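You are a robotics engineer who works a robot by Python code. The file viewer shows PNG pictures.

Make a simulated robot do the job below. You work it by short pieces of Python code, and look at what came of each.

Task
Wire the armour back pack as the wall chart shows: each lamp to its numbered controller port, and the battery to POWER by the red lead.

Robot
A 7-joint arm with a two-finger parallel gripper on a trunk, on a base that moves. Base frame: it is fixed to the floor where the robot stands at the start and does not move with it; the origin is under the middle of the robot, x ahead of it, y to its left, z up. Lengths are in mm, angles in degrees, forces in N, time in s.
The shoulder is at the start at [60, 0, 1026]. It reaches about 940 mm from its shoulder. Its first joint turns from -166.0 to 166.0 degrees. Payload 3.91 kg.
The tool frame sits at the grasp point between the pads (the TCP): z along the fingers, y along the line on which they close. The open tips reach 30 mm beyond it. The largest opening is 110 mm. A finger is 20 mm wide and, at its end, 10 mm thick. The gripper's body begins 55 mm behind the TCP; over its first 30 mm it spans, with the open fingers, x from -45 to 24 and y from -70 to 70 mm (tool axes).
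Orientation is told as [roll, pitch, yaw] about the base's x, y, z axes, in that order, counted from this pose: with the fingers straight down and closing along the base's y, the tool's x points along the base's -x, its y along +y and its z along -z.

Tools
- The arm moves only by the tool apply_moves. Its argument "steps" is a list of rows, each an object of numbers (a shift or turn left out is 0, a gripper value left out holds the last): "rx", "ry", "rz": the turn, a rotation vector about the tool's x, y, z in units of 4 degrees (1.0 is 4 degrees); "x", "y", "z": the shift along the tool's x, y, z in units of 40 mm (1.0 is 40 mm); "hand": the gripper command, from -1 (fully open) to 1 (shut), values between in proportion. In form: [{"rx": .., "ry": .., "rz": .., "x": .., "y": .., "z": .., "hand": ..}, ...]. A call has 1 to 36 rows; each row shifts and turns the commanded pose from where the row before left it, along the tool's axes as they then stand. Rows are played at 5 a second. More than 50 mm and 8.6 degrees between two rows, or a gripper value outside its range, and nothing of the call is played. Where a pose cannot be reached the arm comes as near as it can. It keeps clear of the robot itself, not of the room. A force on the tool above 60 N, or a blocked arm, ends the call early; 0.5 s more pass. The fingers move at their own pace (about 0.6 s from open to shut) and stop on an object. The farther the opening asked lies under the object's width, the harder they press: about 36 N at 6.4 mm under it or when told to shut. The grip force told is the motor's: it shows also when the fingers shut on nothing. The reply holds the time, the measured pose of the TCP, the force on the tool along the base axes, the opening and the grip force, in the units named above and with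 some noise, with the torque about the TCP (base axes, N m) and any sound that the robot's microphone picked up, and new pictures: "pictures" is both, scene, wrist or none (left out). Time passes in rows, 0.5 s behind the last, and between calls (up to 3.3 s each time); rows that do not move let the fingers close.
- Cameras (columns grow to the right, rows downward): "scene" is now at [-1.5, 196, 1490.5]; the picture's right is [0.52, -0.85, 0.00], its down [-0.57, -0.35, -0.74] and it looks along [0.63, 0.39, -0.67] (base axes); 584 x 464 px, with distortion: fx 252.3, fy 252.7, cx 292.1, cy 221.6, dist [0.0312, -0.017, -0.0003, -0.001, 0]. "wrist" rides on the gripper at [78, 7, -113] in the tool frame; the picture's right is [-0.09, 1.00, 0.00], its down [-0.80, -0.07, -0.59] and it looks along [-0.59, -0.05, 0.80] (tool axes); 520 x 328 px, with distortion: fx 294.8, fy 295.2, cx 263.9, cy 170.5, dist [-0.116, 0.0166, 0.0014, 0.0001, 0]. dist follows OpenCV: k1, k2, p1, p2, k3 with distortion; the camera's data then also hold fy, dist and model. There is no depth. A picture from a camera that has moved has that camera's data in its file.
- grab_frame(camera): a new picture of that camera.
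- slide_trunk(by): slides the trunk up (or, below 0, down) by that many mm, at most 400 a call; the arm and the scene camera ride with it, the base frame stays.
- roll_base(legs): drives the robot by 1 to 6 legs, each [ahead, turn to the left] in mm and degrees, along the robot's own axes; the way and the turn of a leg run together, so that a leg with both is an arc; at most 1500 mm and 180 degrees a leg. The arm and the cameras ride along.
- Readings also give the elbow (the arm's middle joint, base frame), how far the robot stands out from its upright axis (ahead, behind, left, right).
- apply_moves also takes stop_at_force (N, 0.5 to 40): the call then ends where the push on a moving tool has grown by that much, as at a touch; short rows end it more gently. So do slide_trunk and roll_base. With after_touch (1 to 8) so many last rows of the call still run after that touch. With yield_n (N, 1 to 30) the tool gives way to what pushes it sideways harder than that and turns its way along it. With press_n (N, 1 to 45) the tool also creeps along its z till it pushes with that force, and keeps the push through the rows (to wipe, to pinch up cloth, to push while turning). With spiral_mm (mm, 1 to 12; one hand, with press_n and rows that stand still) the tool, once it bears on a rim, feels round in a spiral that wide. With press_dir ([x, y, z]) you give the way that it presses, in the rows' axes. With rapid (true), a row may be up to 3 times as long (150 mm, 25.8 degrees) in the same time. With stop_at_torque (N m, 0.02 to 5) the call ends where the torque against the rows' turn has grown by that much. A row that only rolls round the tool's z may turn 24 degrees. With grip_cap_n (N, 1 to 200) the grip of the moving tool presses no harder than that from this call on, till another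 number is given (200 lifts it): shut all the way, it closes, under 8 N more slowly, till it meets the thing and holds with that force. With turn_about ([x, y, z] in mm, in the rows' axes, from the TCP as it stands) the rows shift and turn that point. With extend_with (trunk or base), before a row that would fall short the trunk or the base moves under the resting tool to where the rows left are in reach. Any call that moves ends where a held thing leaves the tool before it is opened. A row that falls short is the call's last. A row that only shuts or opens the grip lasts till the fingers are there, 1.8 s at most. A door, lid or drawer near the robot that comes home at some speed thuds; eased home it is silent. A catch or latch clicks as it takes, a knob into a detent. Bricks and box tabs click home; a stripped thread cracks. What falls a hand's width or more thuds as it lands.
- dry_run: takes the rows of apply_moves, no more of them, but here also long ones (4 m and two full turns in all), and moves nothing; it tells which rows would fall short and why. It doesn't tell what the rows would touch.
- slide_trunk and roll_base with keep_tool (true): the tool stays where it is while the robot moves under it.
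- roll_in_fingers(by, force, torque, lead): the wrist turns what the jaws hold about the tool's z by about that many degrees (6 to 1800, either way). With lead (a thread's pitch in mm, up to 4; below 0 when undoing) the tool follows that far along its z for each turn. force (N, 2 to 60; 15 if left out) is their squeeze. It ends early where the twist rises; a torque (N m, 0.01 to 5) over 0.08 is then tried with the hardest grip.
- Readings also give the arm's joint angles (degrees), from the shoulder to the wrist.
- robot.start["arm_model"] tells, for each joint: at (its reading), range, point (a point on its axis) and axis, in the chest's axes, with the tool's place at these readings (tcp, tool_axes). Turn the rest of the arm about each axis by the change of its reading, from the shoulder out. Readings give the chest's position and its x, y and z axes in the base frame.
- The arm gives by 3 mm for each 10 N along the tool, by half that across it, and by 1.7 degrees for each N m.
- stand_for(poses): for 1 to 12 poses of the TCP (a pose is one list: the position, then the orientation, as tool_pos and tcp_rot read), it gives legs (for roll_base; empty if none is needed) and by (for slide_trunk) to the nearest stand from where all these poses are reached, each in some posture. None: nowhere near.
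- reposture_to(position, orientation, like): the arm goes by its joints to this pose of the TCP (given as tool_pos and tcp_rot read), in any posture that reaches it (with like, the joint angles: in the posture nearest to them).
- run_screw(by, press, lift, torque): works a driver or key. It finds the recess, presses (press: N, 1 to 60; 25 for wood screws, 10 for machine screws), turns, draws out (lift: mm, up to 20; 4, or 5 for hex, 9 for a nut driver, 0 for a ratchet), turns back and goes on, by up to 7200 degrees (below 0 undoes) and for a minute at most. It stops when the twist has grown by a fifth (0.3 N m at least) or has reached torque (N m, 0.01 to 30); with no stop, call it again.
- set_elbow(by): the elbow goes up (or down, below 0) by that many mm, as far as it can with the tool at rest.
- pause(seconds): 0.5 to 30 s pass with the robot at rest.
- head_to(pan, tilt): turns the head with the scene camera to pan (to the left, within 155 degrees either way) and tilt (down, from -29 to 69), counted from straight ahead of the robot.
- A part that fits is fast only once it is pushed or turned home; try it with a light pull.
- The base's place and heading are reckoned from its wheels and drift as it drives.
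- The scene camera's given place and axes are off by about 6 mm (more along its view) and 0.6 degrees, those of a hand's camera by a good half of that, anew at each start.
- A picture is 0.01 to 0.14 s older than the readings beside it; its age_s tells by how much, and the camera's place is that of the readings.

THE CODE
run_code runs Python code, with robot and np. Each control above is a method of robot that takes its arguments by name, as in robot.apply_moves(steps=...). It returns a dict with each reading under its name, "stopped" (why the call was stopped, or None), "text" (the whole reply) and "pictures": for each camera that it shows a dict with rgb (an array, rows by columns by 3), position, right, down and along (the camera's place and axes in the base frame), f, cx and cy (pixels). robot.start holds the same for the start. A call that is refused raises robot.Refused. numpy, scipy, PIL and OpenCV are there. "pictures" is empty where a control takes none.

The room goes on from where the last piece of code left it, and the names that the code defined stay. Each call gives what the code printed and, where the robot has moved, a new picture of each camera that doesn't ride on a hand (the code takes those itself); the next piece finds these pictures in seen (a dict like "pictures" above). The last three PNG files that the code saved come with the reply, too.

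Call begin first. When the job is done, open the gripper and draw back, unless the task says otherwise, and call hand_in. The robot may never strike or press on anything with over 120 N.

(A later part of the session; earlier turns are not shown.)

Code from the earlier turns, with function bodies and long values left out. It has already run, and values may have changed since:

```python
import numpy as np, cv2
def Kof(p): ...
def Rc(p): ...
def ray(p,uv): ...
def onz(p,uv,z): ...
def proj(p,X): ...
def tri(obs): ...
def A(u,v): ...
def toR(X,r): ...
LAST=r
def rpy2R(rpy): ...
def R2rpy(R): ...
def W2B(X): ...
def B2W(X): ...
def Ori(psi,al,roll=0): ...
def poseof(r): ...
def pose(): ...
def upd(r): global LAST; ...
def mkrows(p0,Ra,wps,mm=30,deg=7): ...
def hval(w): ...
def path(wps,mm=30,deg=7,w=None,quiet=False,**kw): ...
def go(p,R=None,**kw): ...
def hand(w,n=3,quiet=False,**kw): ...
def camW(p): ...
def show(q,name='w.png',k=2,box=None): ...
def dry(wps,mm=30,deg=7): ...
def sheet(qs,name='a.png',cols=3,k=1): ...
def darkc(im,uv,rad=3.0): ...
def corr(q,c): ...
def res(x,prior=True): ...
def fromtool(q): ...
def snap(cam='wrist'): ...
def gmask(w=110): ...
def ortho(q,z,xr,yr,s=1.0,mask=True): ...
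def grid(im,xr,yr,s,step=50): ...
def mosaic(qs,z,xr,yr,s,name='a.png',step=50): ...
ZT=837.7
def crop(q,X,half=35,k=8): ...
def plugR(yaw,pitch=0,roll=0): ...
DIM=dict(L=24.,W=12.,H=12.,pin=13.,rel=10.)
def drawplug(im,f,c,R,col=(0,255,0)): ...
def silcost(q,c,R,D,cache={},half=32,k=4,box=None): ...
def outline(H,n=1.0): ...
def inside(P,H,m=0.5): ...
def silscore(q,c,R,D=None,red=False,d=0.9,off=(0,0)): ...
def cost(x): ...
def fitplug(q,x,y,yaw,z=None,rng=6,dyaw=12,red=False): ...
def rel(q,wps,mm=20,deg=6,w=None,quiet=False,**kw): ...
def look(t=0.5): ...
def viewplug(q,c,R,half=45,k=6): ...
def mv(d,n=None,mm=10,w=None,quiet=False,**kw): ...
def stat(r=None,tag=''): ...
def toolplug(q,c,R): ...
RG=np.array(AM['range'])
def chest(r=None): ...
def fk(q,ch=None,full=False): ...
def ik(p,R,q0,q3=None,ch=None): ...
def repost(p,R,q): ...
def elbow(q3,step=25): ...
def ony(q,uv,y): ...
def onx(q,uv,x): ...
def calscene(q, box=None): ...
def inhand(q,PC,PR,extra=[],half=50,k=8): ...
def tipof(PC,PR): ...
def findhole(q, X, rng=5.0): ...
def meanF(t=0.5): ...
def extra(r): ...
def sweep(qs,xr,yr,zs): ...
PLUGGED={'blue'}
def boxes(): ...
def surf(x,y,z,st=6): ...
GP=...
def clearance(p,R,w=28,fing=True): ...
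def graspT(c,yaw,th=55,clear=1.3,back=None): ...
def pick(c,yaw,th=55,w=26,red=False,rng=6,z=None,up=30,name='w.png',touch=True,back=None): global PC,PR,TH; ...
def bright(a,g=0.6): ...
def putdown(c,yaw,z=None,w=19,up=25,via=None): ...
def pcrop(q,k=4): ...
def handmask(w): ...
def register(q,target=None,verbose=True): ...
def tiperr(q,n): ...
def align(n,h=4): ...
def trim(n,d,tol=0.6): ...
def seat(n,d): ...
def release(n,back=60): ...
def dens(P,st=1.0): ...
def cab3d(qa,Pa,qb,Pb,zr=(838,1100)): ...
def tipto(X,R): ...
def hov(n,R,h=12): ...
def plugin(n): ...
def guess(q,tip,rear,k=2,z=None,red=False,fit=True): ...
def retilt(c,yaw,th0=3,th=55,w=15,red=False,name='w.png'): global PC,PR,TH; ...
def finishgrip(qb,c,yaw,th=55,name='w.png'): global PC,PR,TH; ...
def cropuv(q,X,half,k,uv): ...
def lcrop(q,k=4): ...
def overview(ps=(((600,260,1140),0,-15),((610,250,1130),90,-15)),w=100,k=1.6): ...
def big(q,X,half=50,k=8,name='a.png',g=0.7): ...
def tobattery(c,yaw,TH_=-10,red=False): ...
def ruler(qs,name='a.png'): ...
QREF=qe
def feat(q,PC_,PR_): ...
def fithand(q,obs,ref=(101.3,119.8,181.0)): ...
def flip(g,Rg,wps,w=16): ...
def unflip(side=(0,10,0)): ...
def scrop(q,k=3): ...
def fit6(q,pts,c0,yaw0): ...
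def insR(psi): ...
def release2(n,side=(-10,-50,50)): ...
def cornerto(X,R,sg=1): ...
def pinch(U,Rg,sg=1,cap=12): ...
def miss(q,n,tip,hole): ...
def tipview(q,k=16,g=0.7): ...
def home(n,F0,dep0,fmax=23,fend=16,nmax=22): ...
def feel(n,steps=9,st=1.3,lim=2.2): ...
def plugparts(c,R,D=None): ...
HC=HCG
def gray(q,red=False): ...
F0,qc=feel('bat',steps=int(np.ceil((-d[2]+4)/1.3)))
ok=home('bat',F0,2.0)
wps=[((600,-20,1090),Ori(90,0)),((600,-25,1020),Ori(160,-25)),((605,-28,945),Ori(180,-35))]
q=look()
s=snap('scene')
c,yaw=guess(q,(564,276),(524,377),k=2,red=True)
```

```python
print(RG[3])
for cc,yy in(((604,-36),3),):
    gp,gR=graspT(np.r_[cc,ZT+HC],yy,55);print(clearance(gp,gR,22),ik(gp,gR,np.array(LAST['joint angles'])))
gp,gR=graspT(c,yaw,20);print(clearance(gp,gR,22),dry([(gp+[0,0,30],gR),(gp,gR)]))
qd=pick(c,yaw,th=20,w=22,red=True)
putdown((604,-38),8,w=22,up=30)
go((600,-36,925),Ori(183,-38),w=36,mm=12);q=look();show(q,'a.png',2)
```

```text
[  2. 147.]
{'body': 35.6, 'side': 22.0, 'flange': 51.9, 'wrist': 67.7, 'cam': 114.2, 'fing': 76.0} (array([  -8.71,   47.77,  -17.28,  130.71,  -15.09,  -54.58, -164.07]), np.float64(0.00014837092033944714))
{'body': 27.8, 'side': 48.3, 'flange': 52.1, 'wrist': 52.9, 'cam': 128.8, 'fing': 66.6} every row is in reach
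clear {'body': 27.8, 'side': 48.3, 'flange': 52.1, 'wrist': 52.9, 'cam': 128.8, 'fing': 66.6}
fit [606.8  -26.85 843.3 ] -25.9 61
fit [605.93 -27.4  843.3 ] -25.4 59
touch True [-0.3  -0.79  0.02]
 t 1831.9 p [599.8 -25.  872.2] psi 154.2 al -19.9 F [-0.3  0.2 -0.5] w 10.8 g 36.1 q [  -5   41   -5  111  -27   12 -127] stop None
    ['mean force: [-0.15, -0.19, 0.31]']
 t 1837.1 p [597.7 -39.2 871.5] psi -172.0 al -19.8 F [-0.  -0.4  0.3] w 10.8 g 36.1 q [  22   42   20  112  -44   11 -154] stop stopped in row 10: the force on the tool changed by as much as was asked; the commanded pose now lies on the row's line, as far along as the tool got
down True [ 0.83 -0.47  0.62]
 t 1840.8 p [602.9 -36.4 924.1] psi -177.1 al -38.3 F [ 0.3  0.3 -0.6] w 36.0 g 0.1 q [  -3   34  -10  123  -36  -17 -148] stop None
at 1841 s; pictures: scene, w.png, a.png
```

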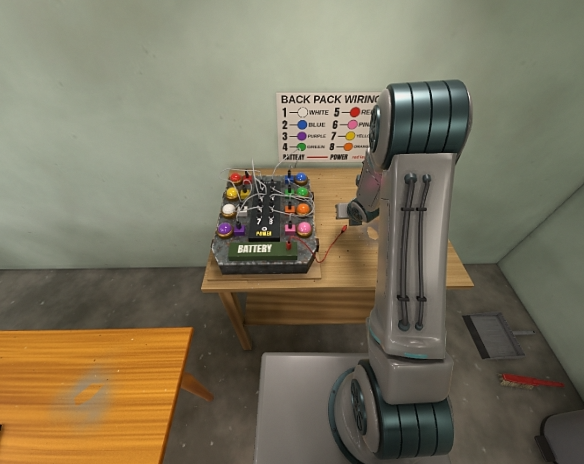

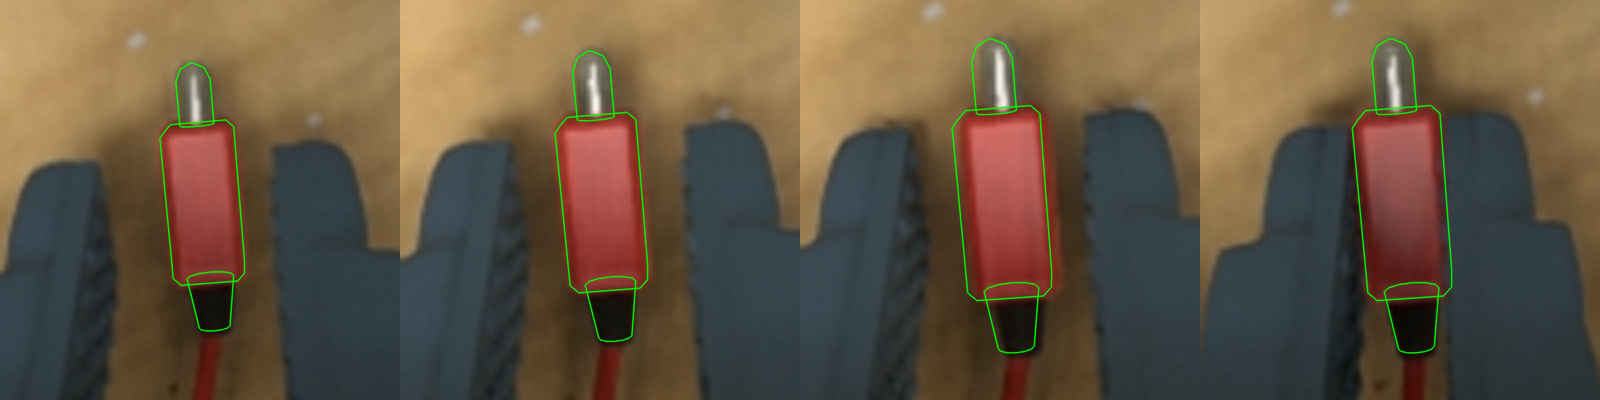

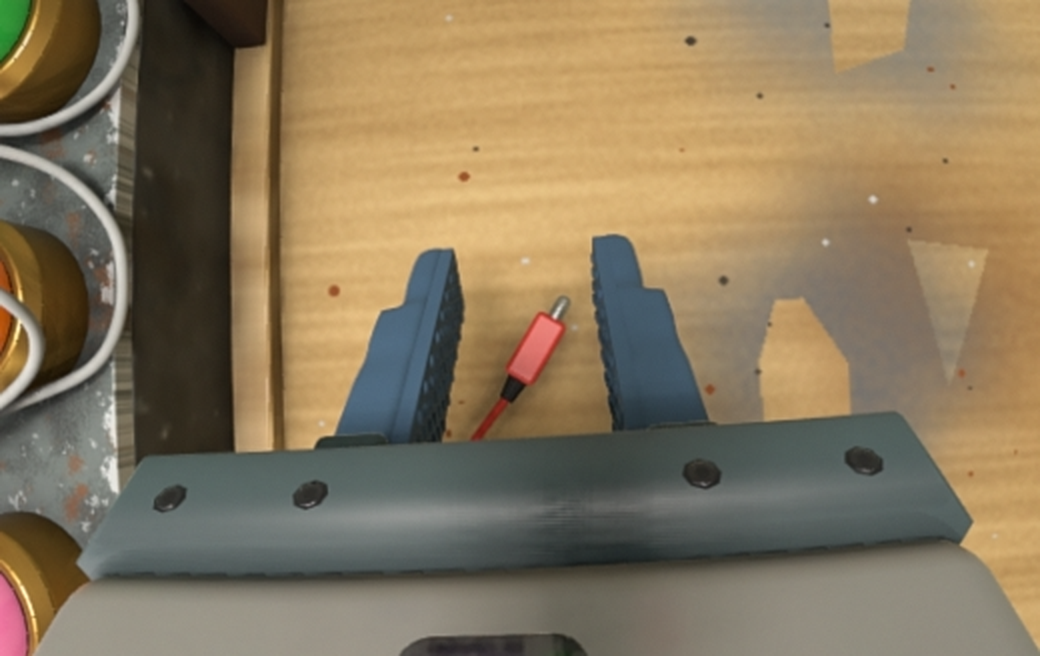

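```python
c,yaw=guess(q,(567,296),(508,398),k=2,red=True)
for yy in(-15,-10,-5,0):
    gp,gR=graspT(c,yy,55);print(yy,clearance(gp,gR,26))
```

```text
len 44.3 [599.44 -33.09 843.3 ] -31.0
[601.68 -34.03 843.3 ] -31.6 74
-15 {'body': 1.1, 'side': 22.0, 'flange': 22.9, 'wrist': 10.0, 'cam': 96.5, 'fing': 52.4}
-10 {'body': 9.7, 'side': 22.0, 'flange': 34.7, 'wrist': 24.3, 'cam': 100.5, 'fing': 57.2}
-5 {'body': 18.9, 'side': 22.0, 'flange': 46.1, 'wrist': 40.0, 'cam': 104.9, 'fing': 62.7}
0 {'body': 28.7, 'side': 22.0, 'flange': 51.9, 'wrist': 56.1, 'cam': 109.6, 'fing': 68.7}
at 1841 s; pictures: none, as the robot has not moved
```

```python
qd=pick(c,yaw,th=20,w=22,red=True,name='a.png')
c1=np.array([601,-33,ZT+HC])
putdown(c1,0,w=15,up=0)
qb,c2,y2=retilt(c1,0,th0=20,th=55,w=15,red=True);stat()
```

```text
clear {'body': 31.9, 'side': 48.4, 'flange': 52.6, 'wrist': 52.1, 'cam': 135.0, 'fing': 71.6}
fit [599.18 -35.21 843.3 ] -31.0 61
fit [598.7  -34.74 843.3 ] -31.2 58
touch True [ 0.15 -0.01  0.12]
 t 1849.6 p [593.5 -30.9 871.7] psi 148.8 al -20.3 F [-0.4  0.6 -0.3] w 10.5 g 35.5 q [ -10   41  -11  112  -20   11 -128] stop None
    ['mean force: [0.32, 0.19, 0.02]']
 t 1854.9 p [594.8 -33.6 871.8] psi -179.7 al -19.8 F [-0.5 -0.7  0.4] w 10.5 g 36.0 q [  12   41   10  113  -33    9 -154] stop stopped in row 9: the force on the tool changed by as much as was asked; the commanded pose now lies on the row's line, as far along as the tool got
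down True [ 1.01 -0.94  0.92]
{'body': 27.7, 'side': 22.0, 'flange': 51.9, 'wrist': 55.1, 'cam': 108.8, 'fing': 73.2}
fit [600.06 -33.52 843.3 ] -8.2 57
 t 1861.4 p [578.2 -34.5 868.2] psi 179.7 al -55.1 F [-0.6  0.4  0.4] w 14.7 g 0.4 q [ -20   50  -27  132  -13  -55 -154] stop None
    ['mean force: [0.54, 0.13, -0.26]']
at 1861 s; pictures: scene, a.png, w.png
```

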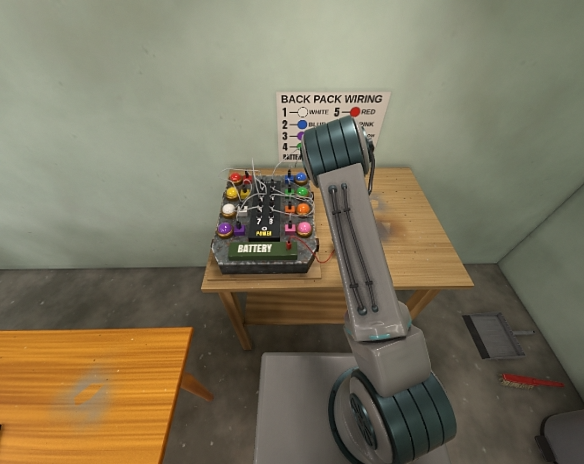

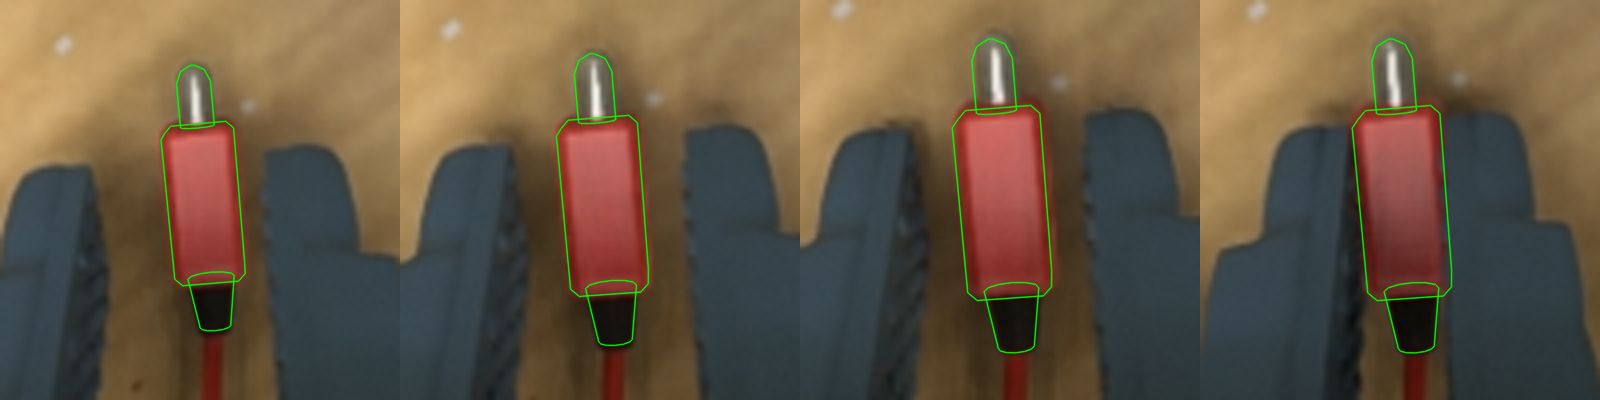

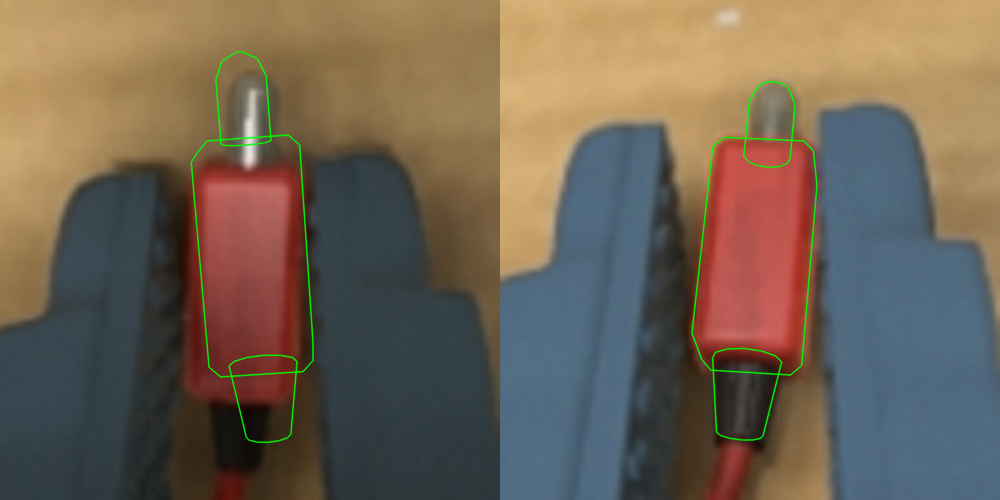

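```python
qd=finishgrip(qb,c2,0);stat();ruler([QREF,qd])
```

```text
d [-2.11  0.02 -2.91]
touch True [-0.39 -1.4   0.25]
 t 1865.2 p [577.6 -36.2 867.2] psi 179.7 al -55.0 F [0.2 0.5 0.3] w 11.0 g 32.3 q [ -20   50  -27  132  -13  -56 -155] stop None
    ['mean force: [-0.05, -0.04, 0.07]']
 t 1866.6 p [577.8 -34.  881.1] psi 179.7 al -55.0 F [-0.6 -0.  -0.1] w 11.0 g 31.7 q [ -20   47  -28  133  -14  -54 -155] stop None
    ['mean force: [0.11, 0.4, -0.05]']
at 1867 s; pictures: scene, w.png, a.png
```

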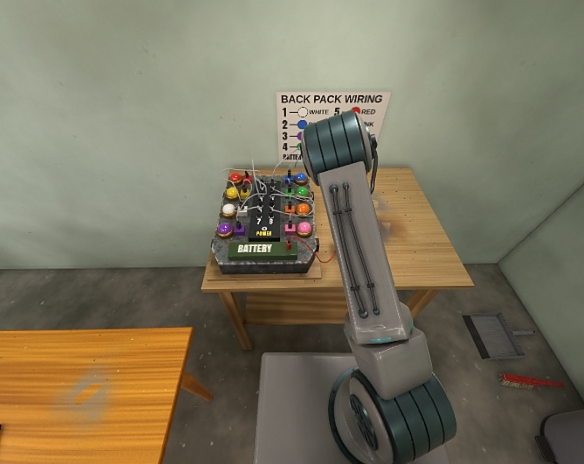

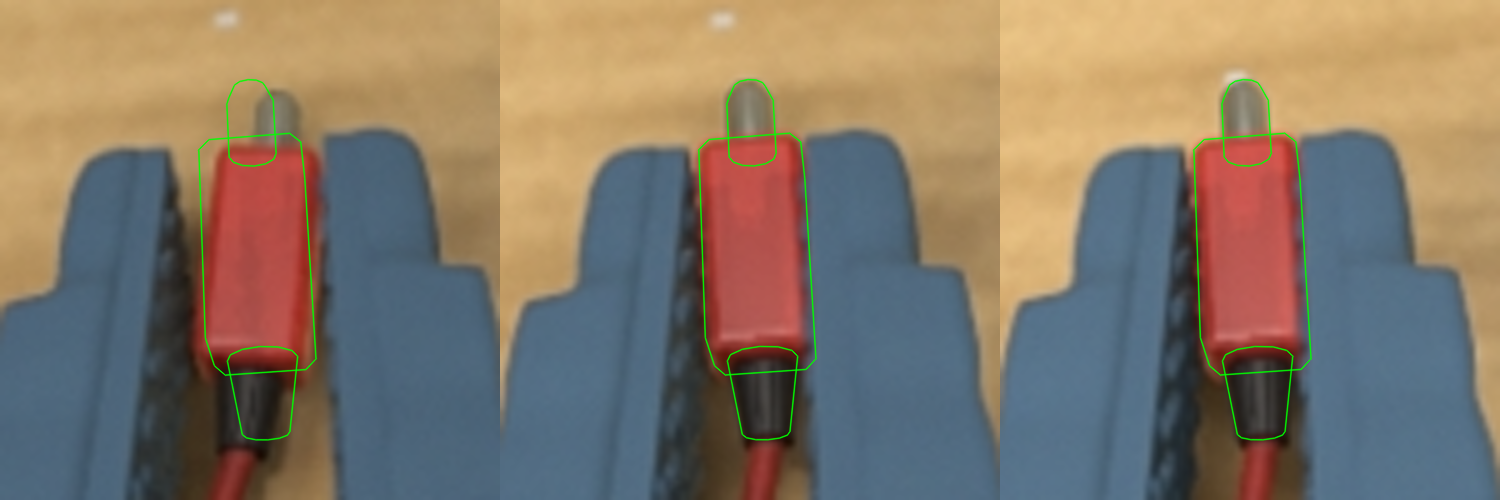

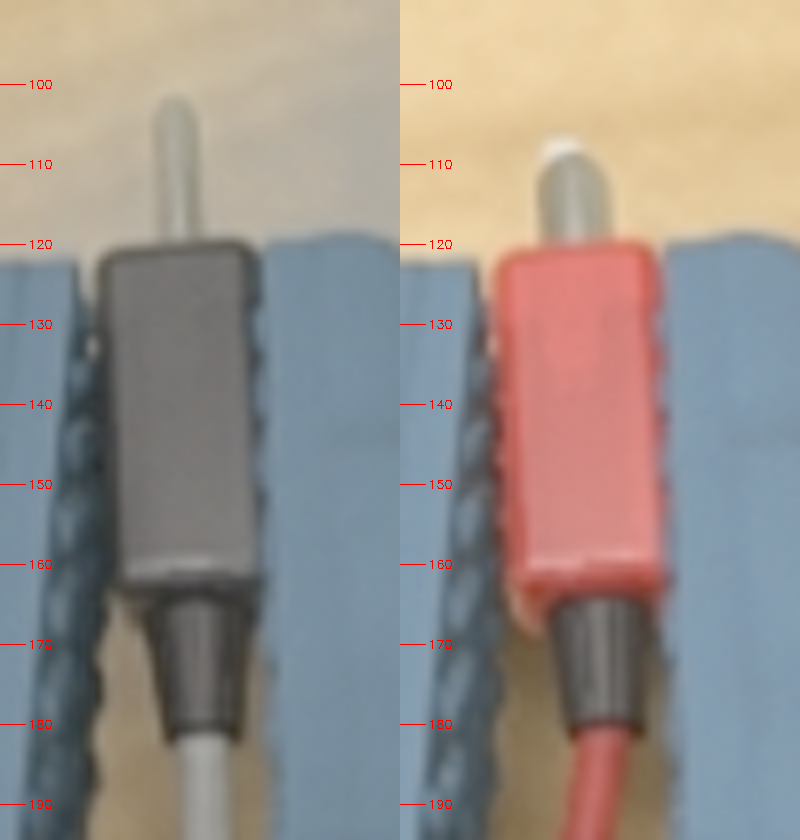

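```python
DIM.update(pin=14.8);PC,PR=fithand(qd,(101.1,119.6,180.7));DIM.update(pin=9.8)
go((585,-20,950),Ori(170,-42),mm=15)
RI=insR(80)
wps=[((560,10,1010),Ori(125,-15)),((520,80,1060),Ori(90,20)),((505,170,1070),RI)]
print(dry(wps+[(hov('P',RI,40),RI),(hov('P',RI,-10),RI)]),clearance(hov('P',RI,-10),RI,18))
r=path(wps,mm=15,deg=6);q=look(.5);s=snap('scene');sheet([scrop(s,3)],'s.png',cols=1);show(q,'w.png',1.6)
```

```text
hand [ 0.16  0.06 -0.02] [ 0.04 -0.09  0.05  0.01 -0.03]
 t 1868.1 p [585.6 -21.1 951.6] psi 169.9 al -42.3 F [-0.4 -0.6 -1.4] w 11.0 g 32.4 q [ -26   32  -29  128  -14  -18 -149] stop None
every row is in reach {'body': 33.2, 'side': 63.2, 'flange': 63.5, 'wrist': 113.9, 'cam': 57.0, 'fing': 3.2}
 t 1873.6 p [ 502.   170.5 1067.6] psi 80.0 al 34.8 F [-0.8  0.4 -0.4] w 11.0 g 32.1 q [ -28   18  -24  116   55   52 -112] stop None
at 1874 s; pictures: scene, s.png, w.png
```

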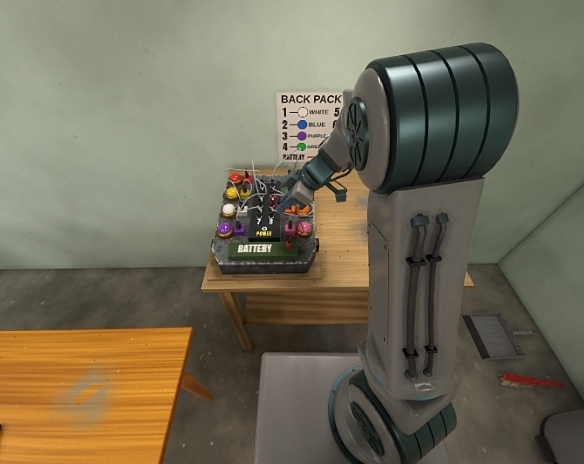

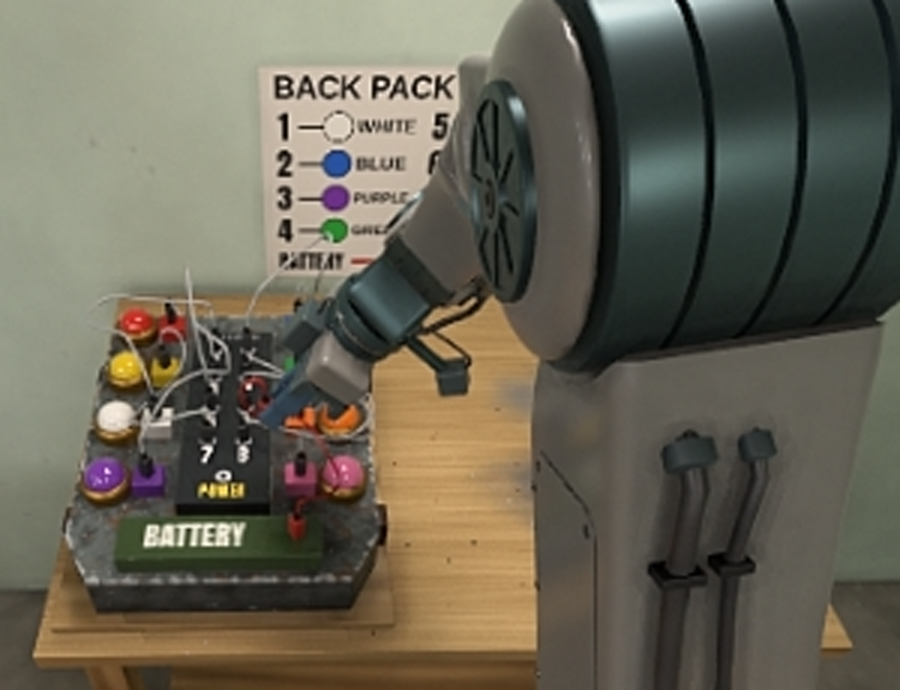

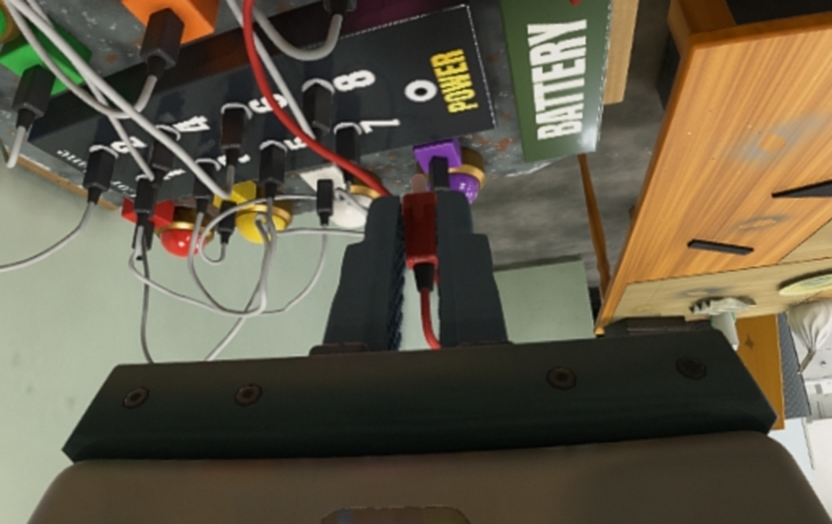

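```python
r=path([(hov('P',RI,45),RI)],mm=8,deg=4,stop_at_force=3.5);q0=look()
if not r['stopped']: r=path([(hov('P',RI,15),RI)],mm=6,deg=4,stop_at_force=3.5)
q=look(.5);s=snap('scene');sheet([scrop(s,3)],'s.png',cols=1);sheet([q0,q],'w.png',cols=2,k=1.6)
```

```text
t 1877.0 p [ 511.6  217.8 1034.6] psi 80.1 al 34.8 F [-0.5 -1.  -0.5] w 10.9 g 32.5 q [ -30   23  -20  115   60   47 -112] stop None
 t 1879.2 p [ 509.3  218.2 1003.3] psi 79.8 al 35.1 F [0.5 0.7 0.6] w 10.9 g 32.2 q [ -28   26  -18  116   65   44 -118] stop None
at 1880 s; pictures: scene, s.png, w.png
```

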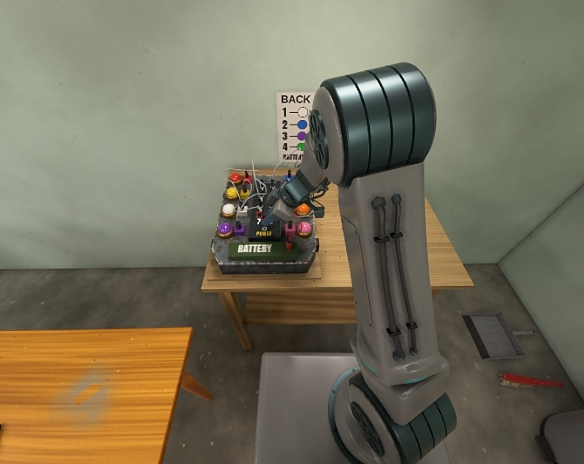

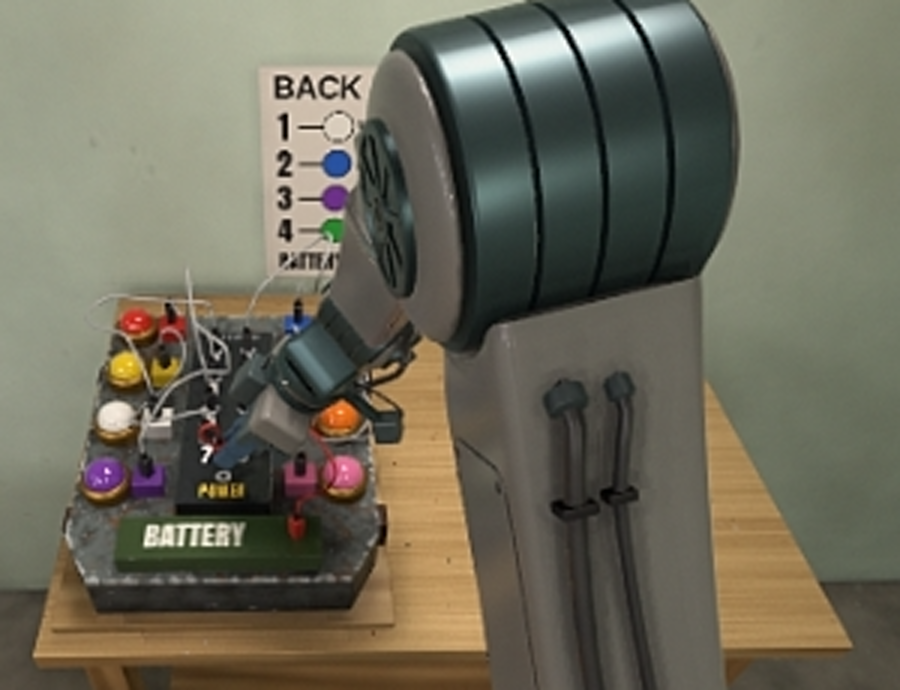

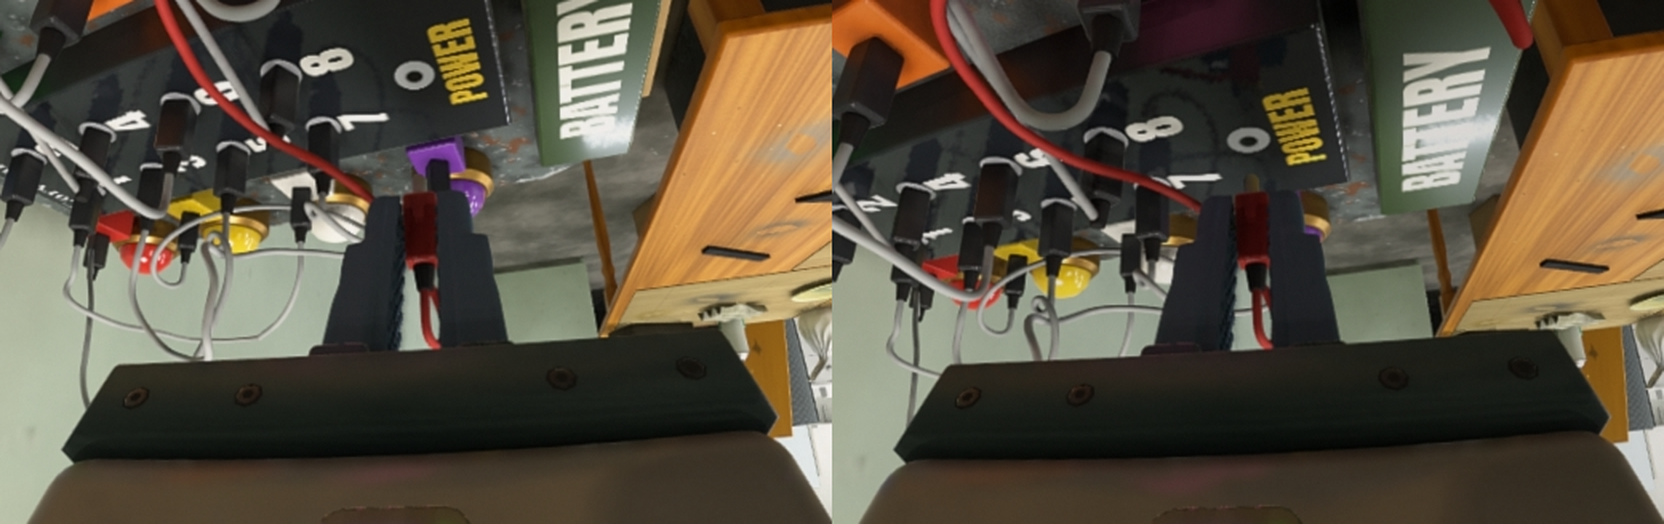

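```python
d=align('P')
mv([0.7*d[0]+0.3,0.7*d[1]+1.7,0],quiet=True)
F0,qc=feel('P',steps=int(np.ceil((-d[2]+4)/1.3)))
```

```text
reg [ 1.48 -0.94 -0.85 -0.02 -0.03 -0.01] {'P': 0.0}
err [ -1.58  -0.86 -13.89]
reg [-1.61 -0.42 -1.31 -0.02  0.03  0.01] {'P': 0.0}
err [ 2.68 -1.68 -3.81]
[0.08 0.25 0.11] [510.42 218.25 992.1 ]
[ 0.1  -0.   -0.07] [511.43 220.44 991.5 ]
[-0.07  0.12  0.13] [511.7  219.62 989.8 ]
[ 0.16 -0.21  0.1 ] [510.98 218.7  988.  ]
[-1.41 -1.    1.31] [511.11 218.76 987.8 ]
[-2.53 -0.09  2.  ] [511.2  218.73 987.3 ]
[-0.72 -0.28  2.7 ] [510.04 218.37 985.7 ]
at 1890 s; pictures: scene, w.png, a.png
```

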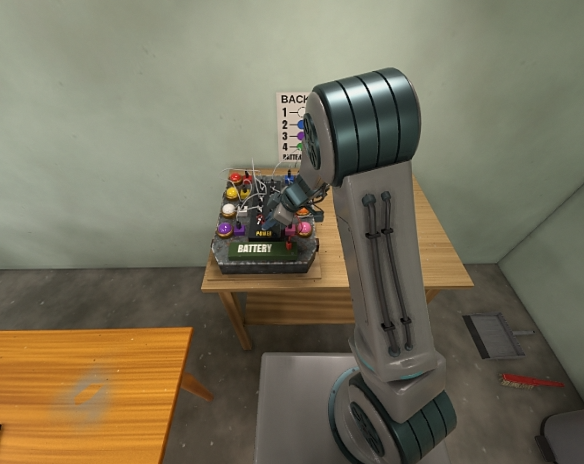

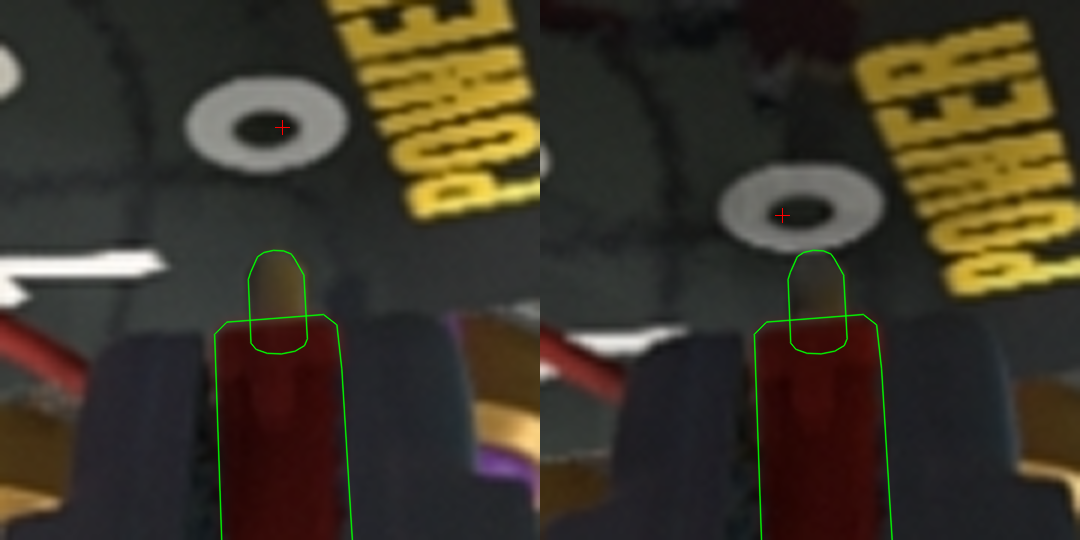

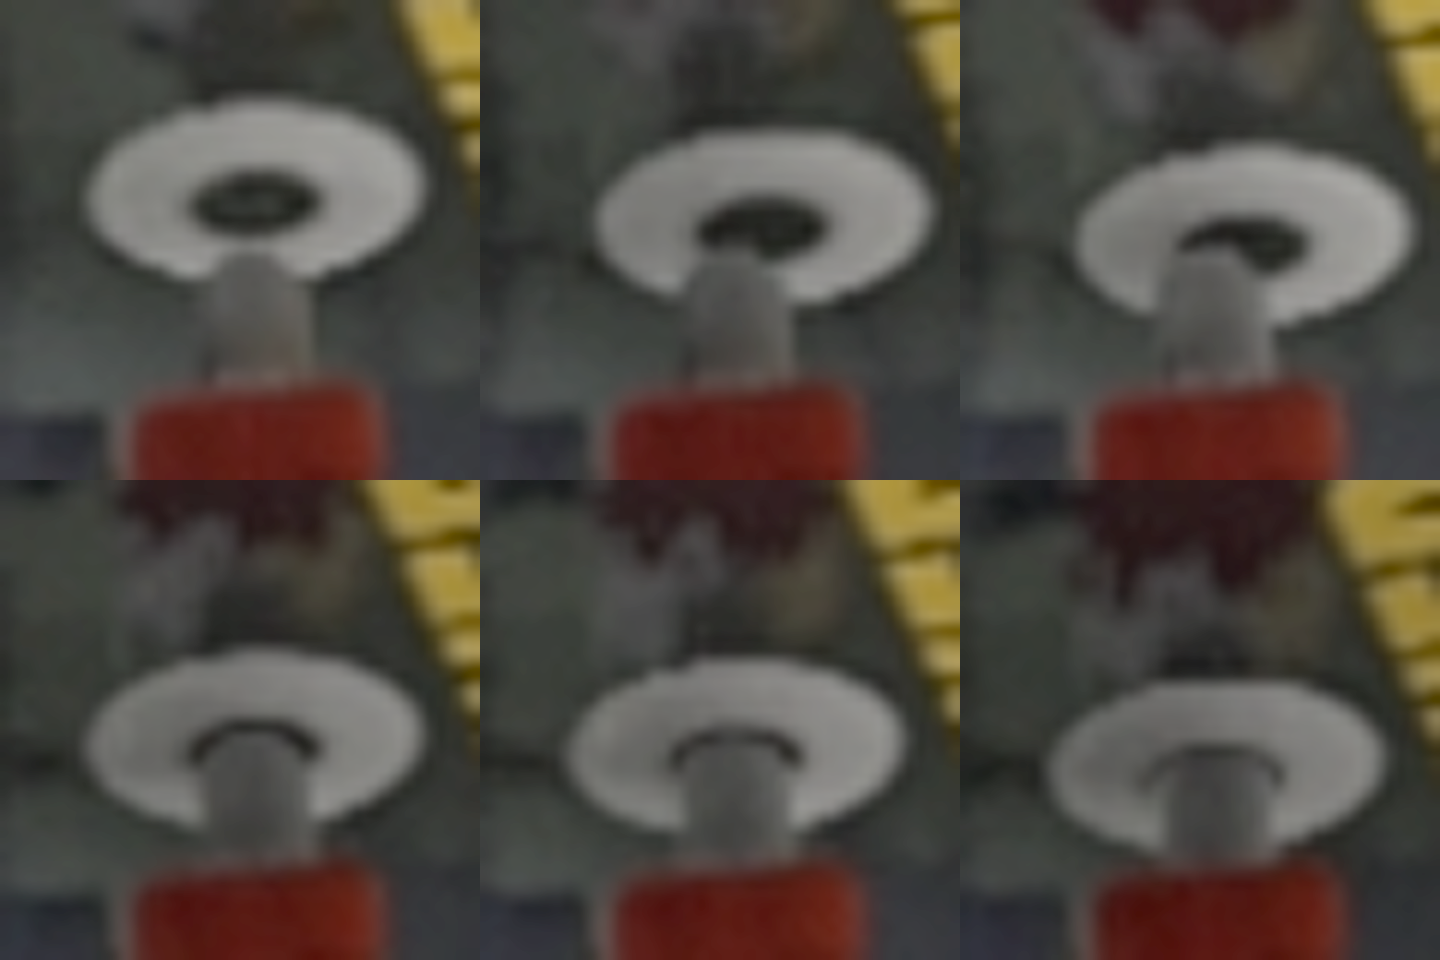

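```python
ok=home('P',F0,2.8);print(ok)
if ok:
    PLUGGED.add('P');hand(17,quiet=True);q0=snap()
    r=mv(-pose()[1][:,2]*70,mm=6,stop_at_force=3.5)
    q=look();sheet([q0,q],'a.png',cols=2,k=1.6);s=snap('scene');sheet([scrop(s,3)],'s.png',cols=1)
```

```text
5 ['heard: snap'] [-0.87  0.1   8.67]
[(2.8, 5.7), (4.1, 8.6), (4.5, 8.9), (6.2, 10.9), (6.6, 8.8), (9.7, 8.7), (10.5, 11.0), (10.5, 14.0), (10.6, 18.9)] [-0.15 -1.11 18.89]
pull [-0.51 -2.16 -5.  ] depth 9.7
True
 t 1905.4 p [ 502.4  178.7 1036.4] psi 79.7 al 35.0 F [ 0.1 -0.3  0.1] w 16.7 g 0.1 q [ -27   21  -21  118   60   49 -116] stop None
at 1906 s; pictures: scene, w.png, a.png, s.png
```

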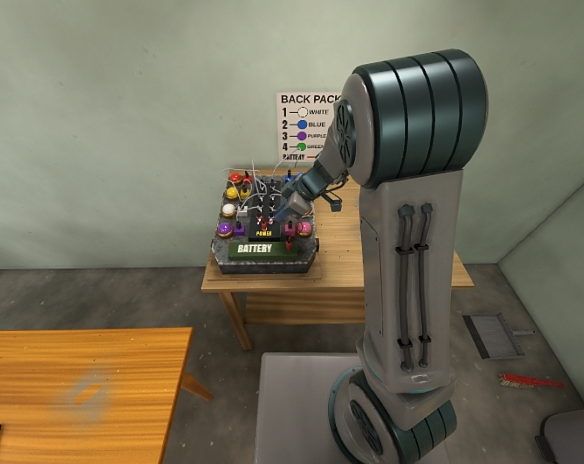

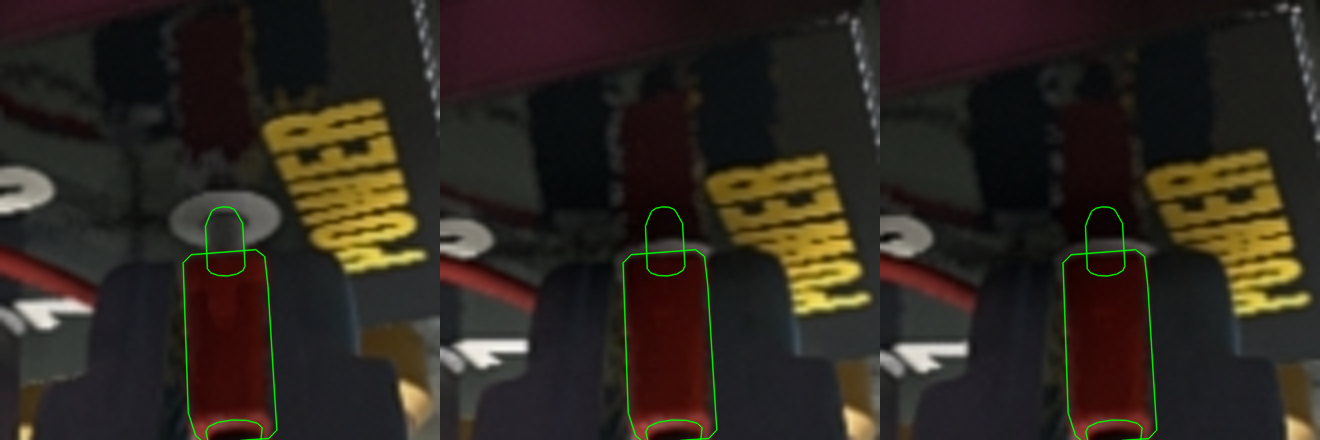

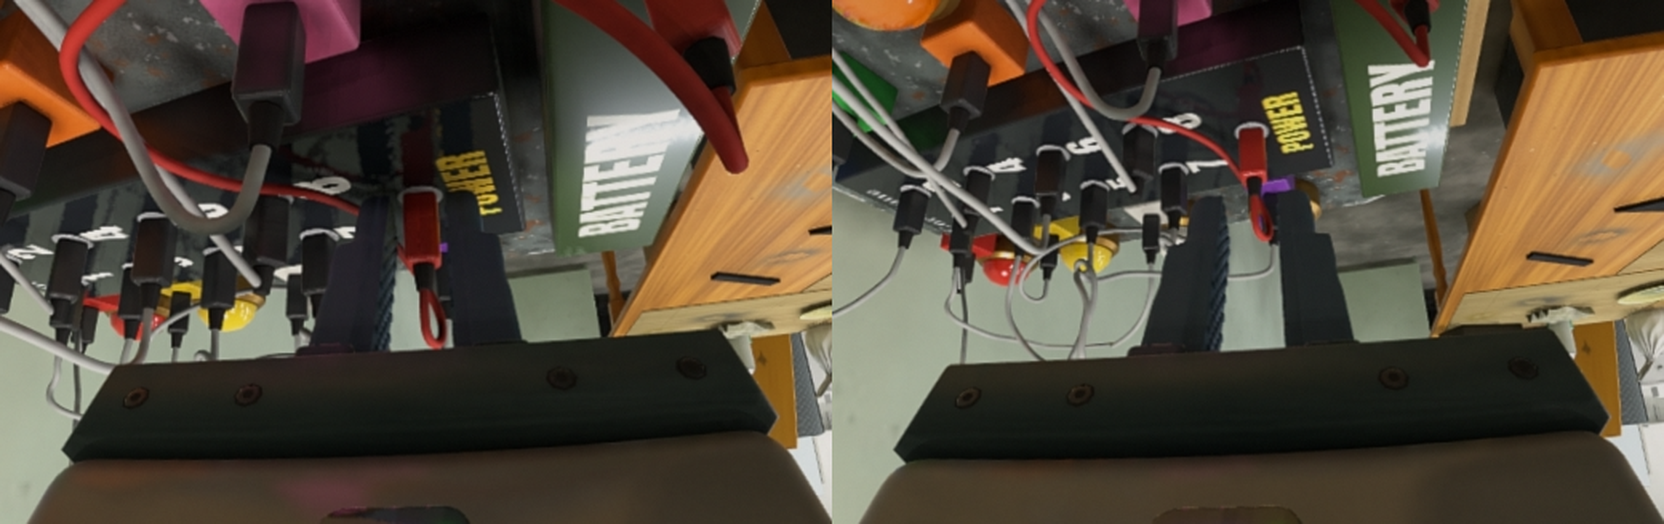

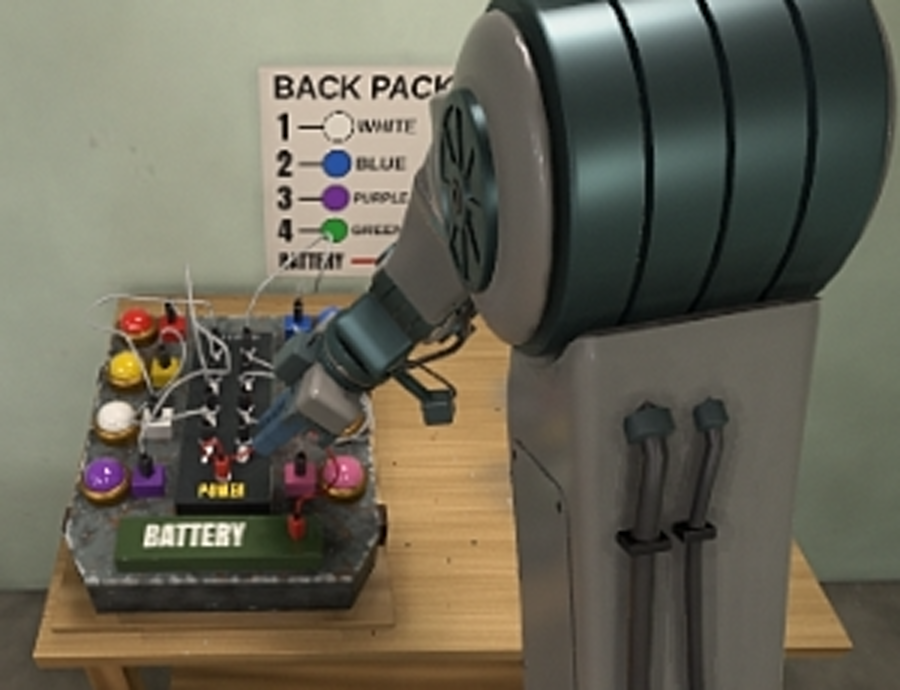

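```python
r=mv([0,-30,50],mm=10,stop_at_force=3.5,quiet=True)
QS=[]
for p_,ps,al in (((560,140,1085),90,28),((660,140,1085),90,28),((560,130,1120),40,25),((500,240,1090),0,22),((520,340,1110),-10,20)):
    r=go(p_,Ori(ps,al),w=70,mm=15,stop_at_force=3.5,quiet=True)
    if r['stopped']: break
    QS.append(look())
print(len(QS));stat()
sheet([bright(q['rgb'][:230],0.75) for q in QS[:2]],'a.png',cols=1,k=3)
sheet([bright(q['rgb'][:230],0.75) for q in QS[3:]],'b.png',cols=1,k=3)
```

```text
5
 t 1933.5 p [ 521.3  341.3 1109.7] psi -10.3 al 19.6 F [-0.2  0.5 -0.5] w 70.5 g 0.2 q [-82  39 -62  90  25  55  30] stop None
    ['mean force: [-0.02, 0.07, -0.16]']
at 1934 s; pictures: scene, a.png, b.png
```

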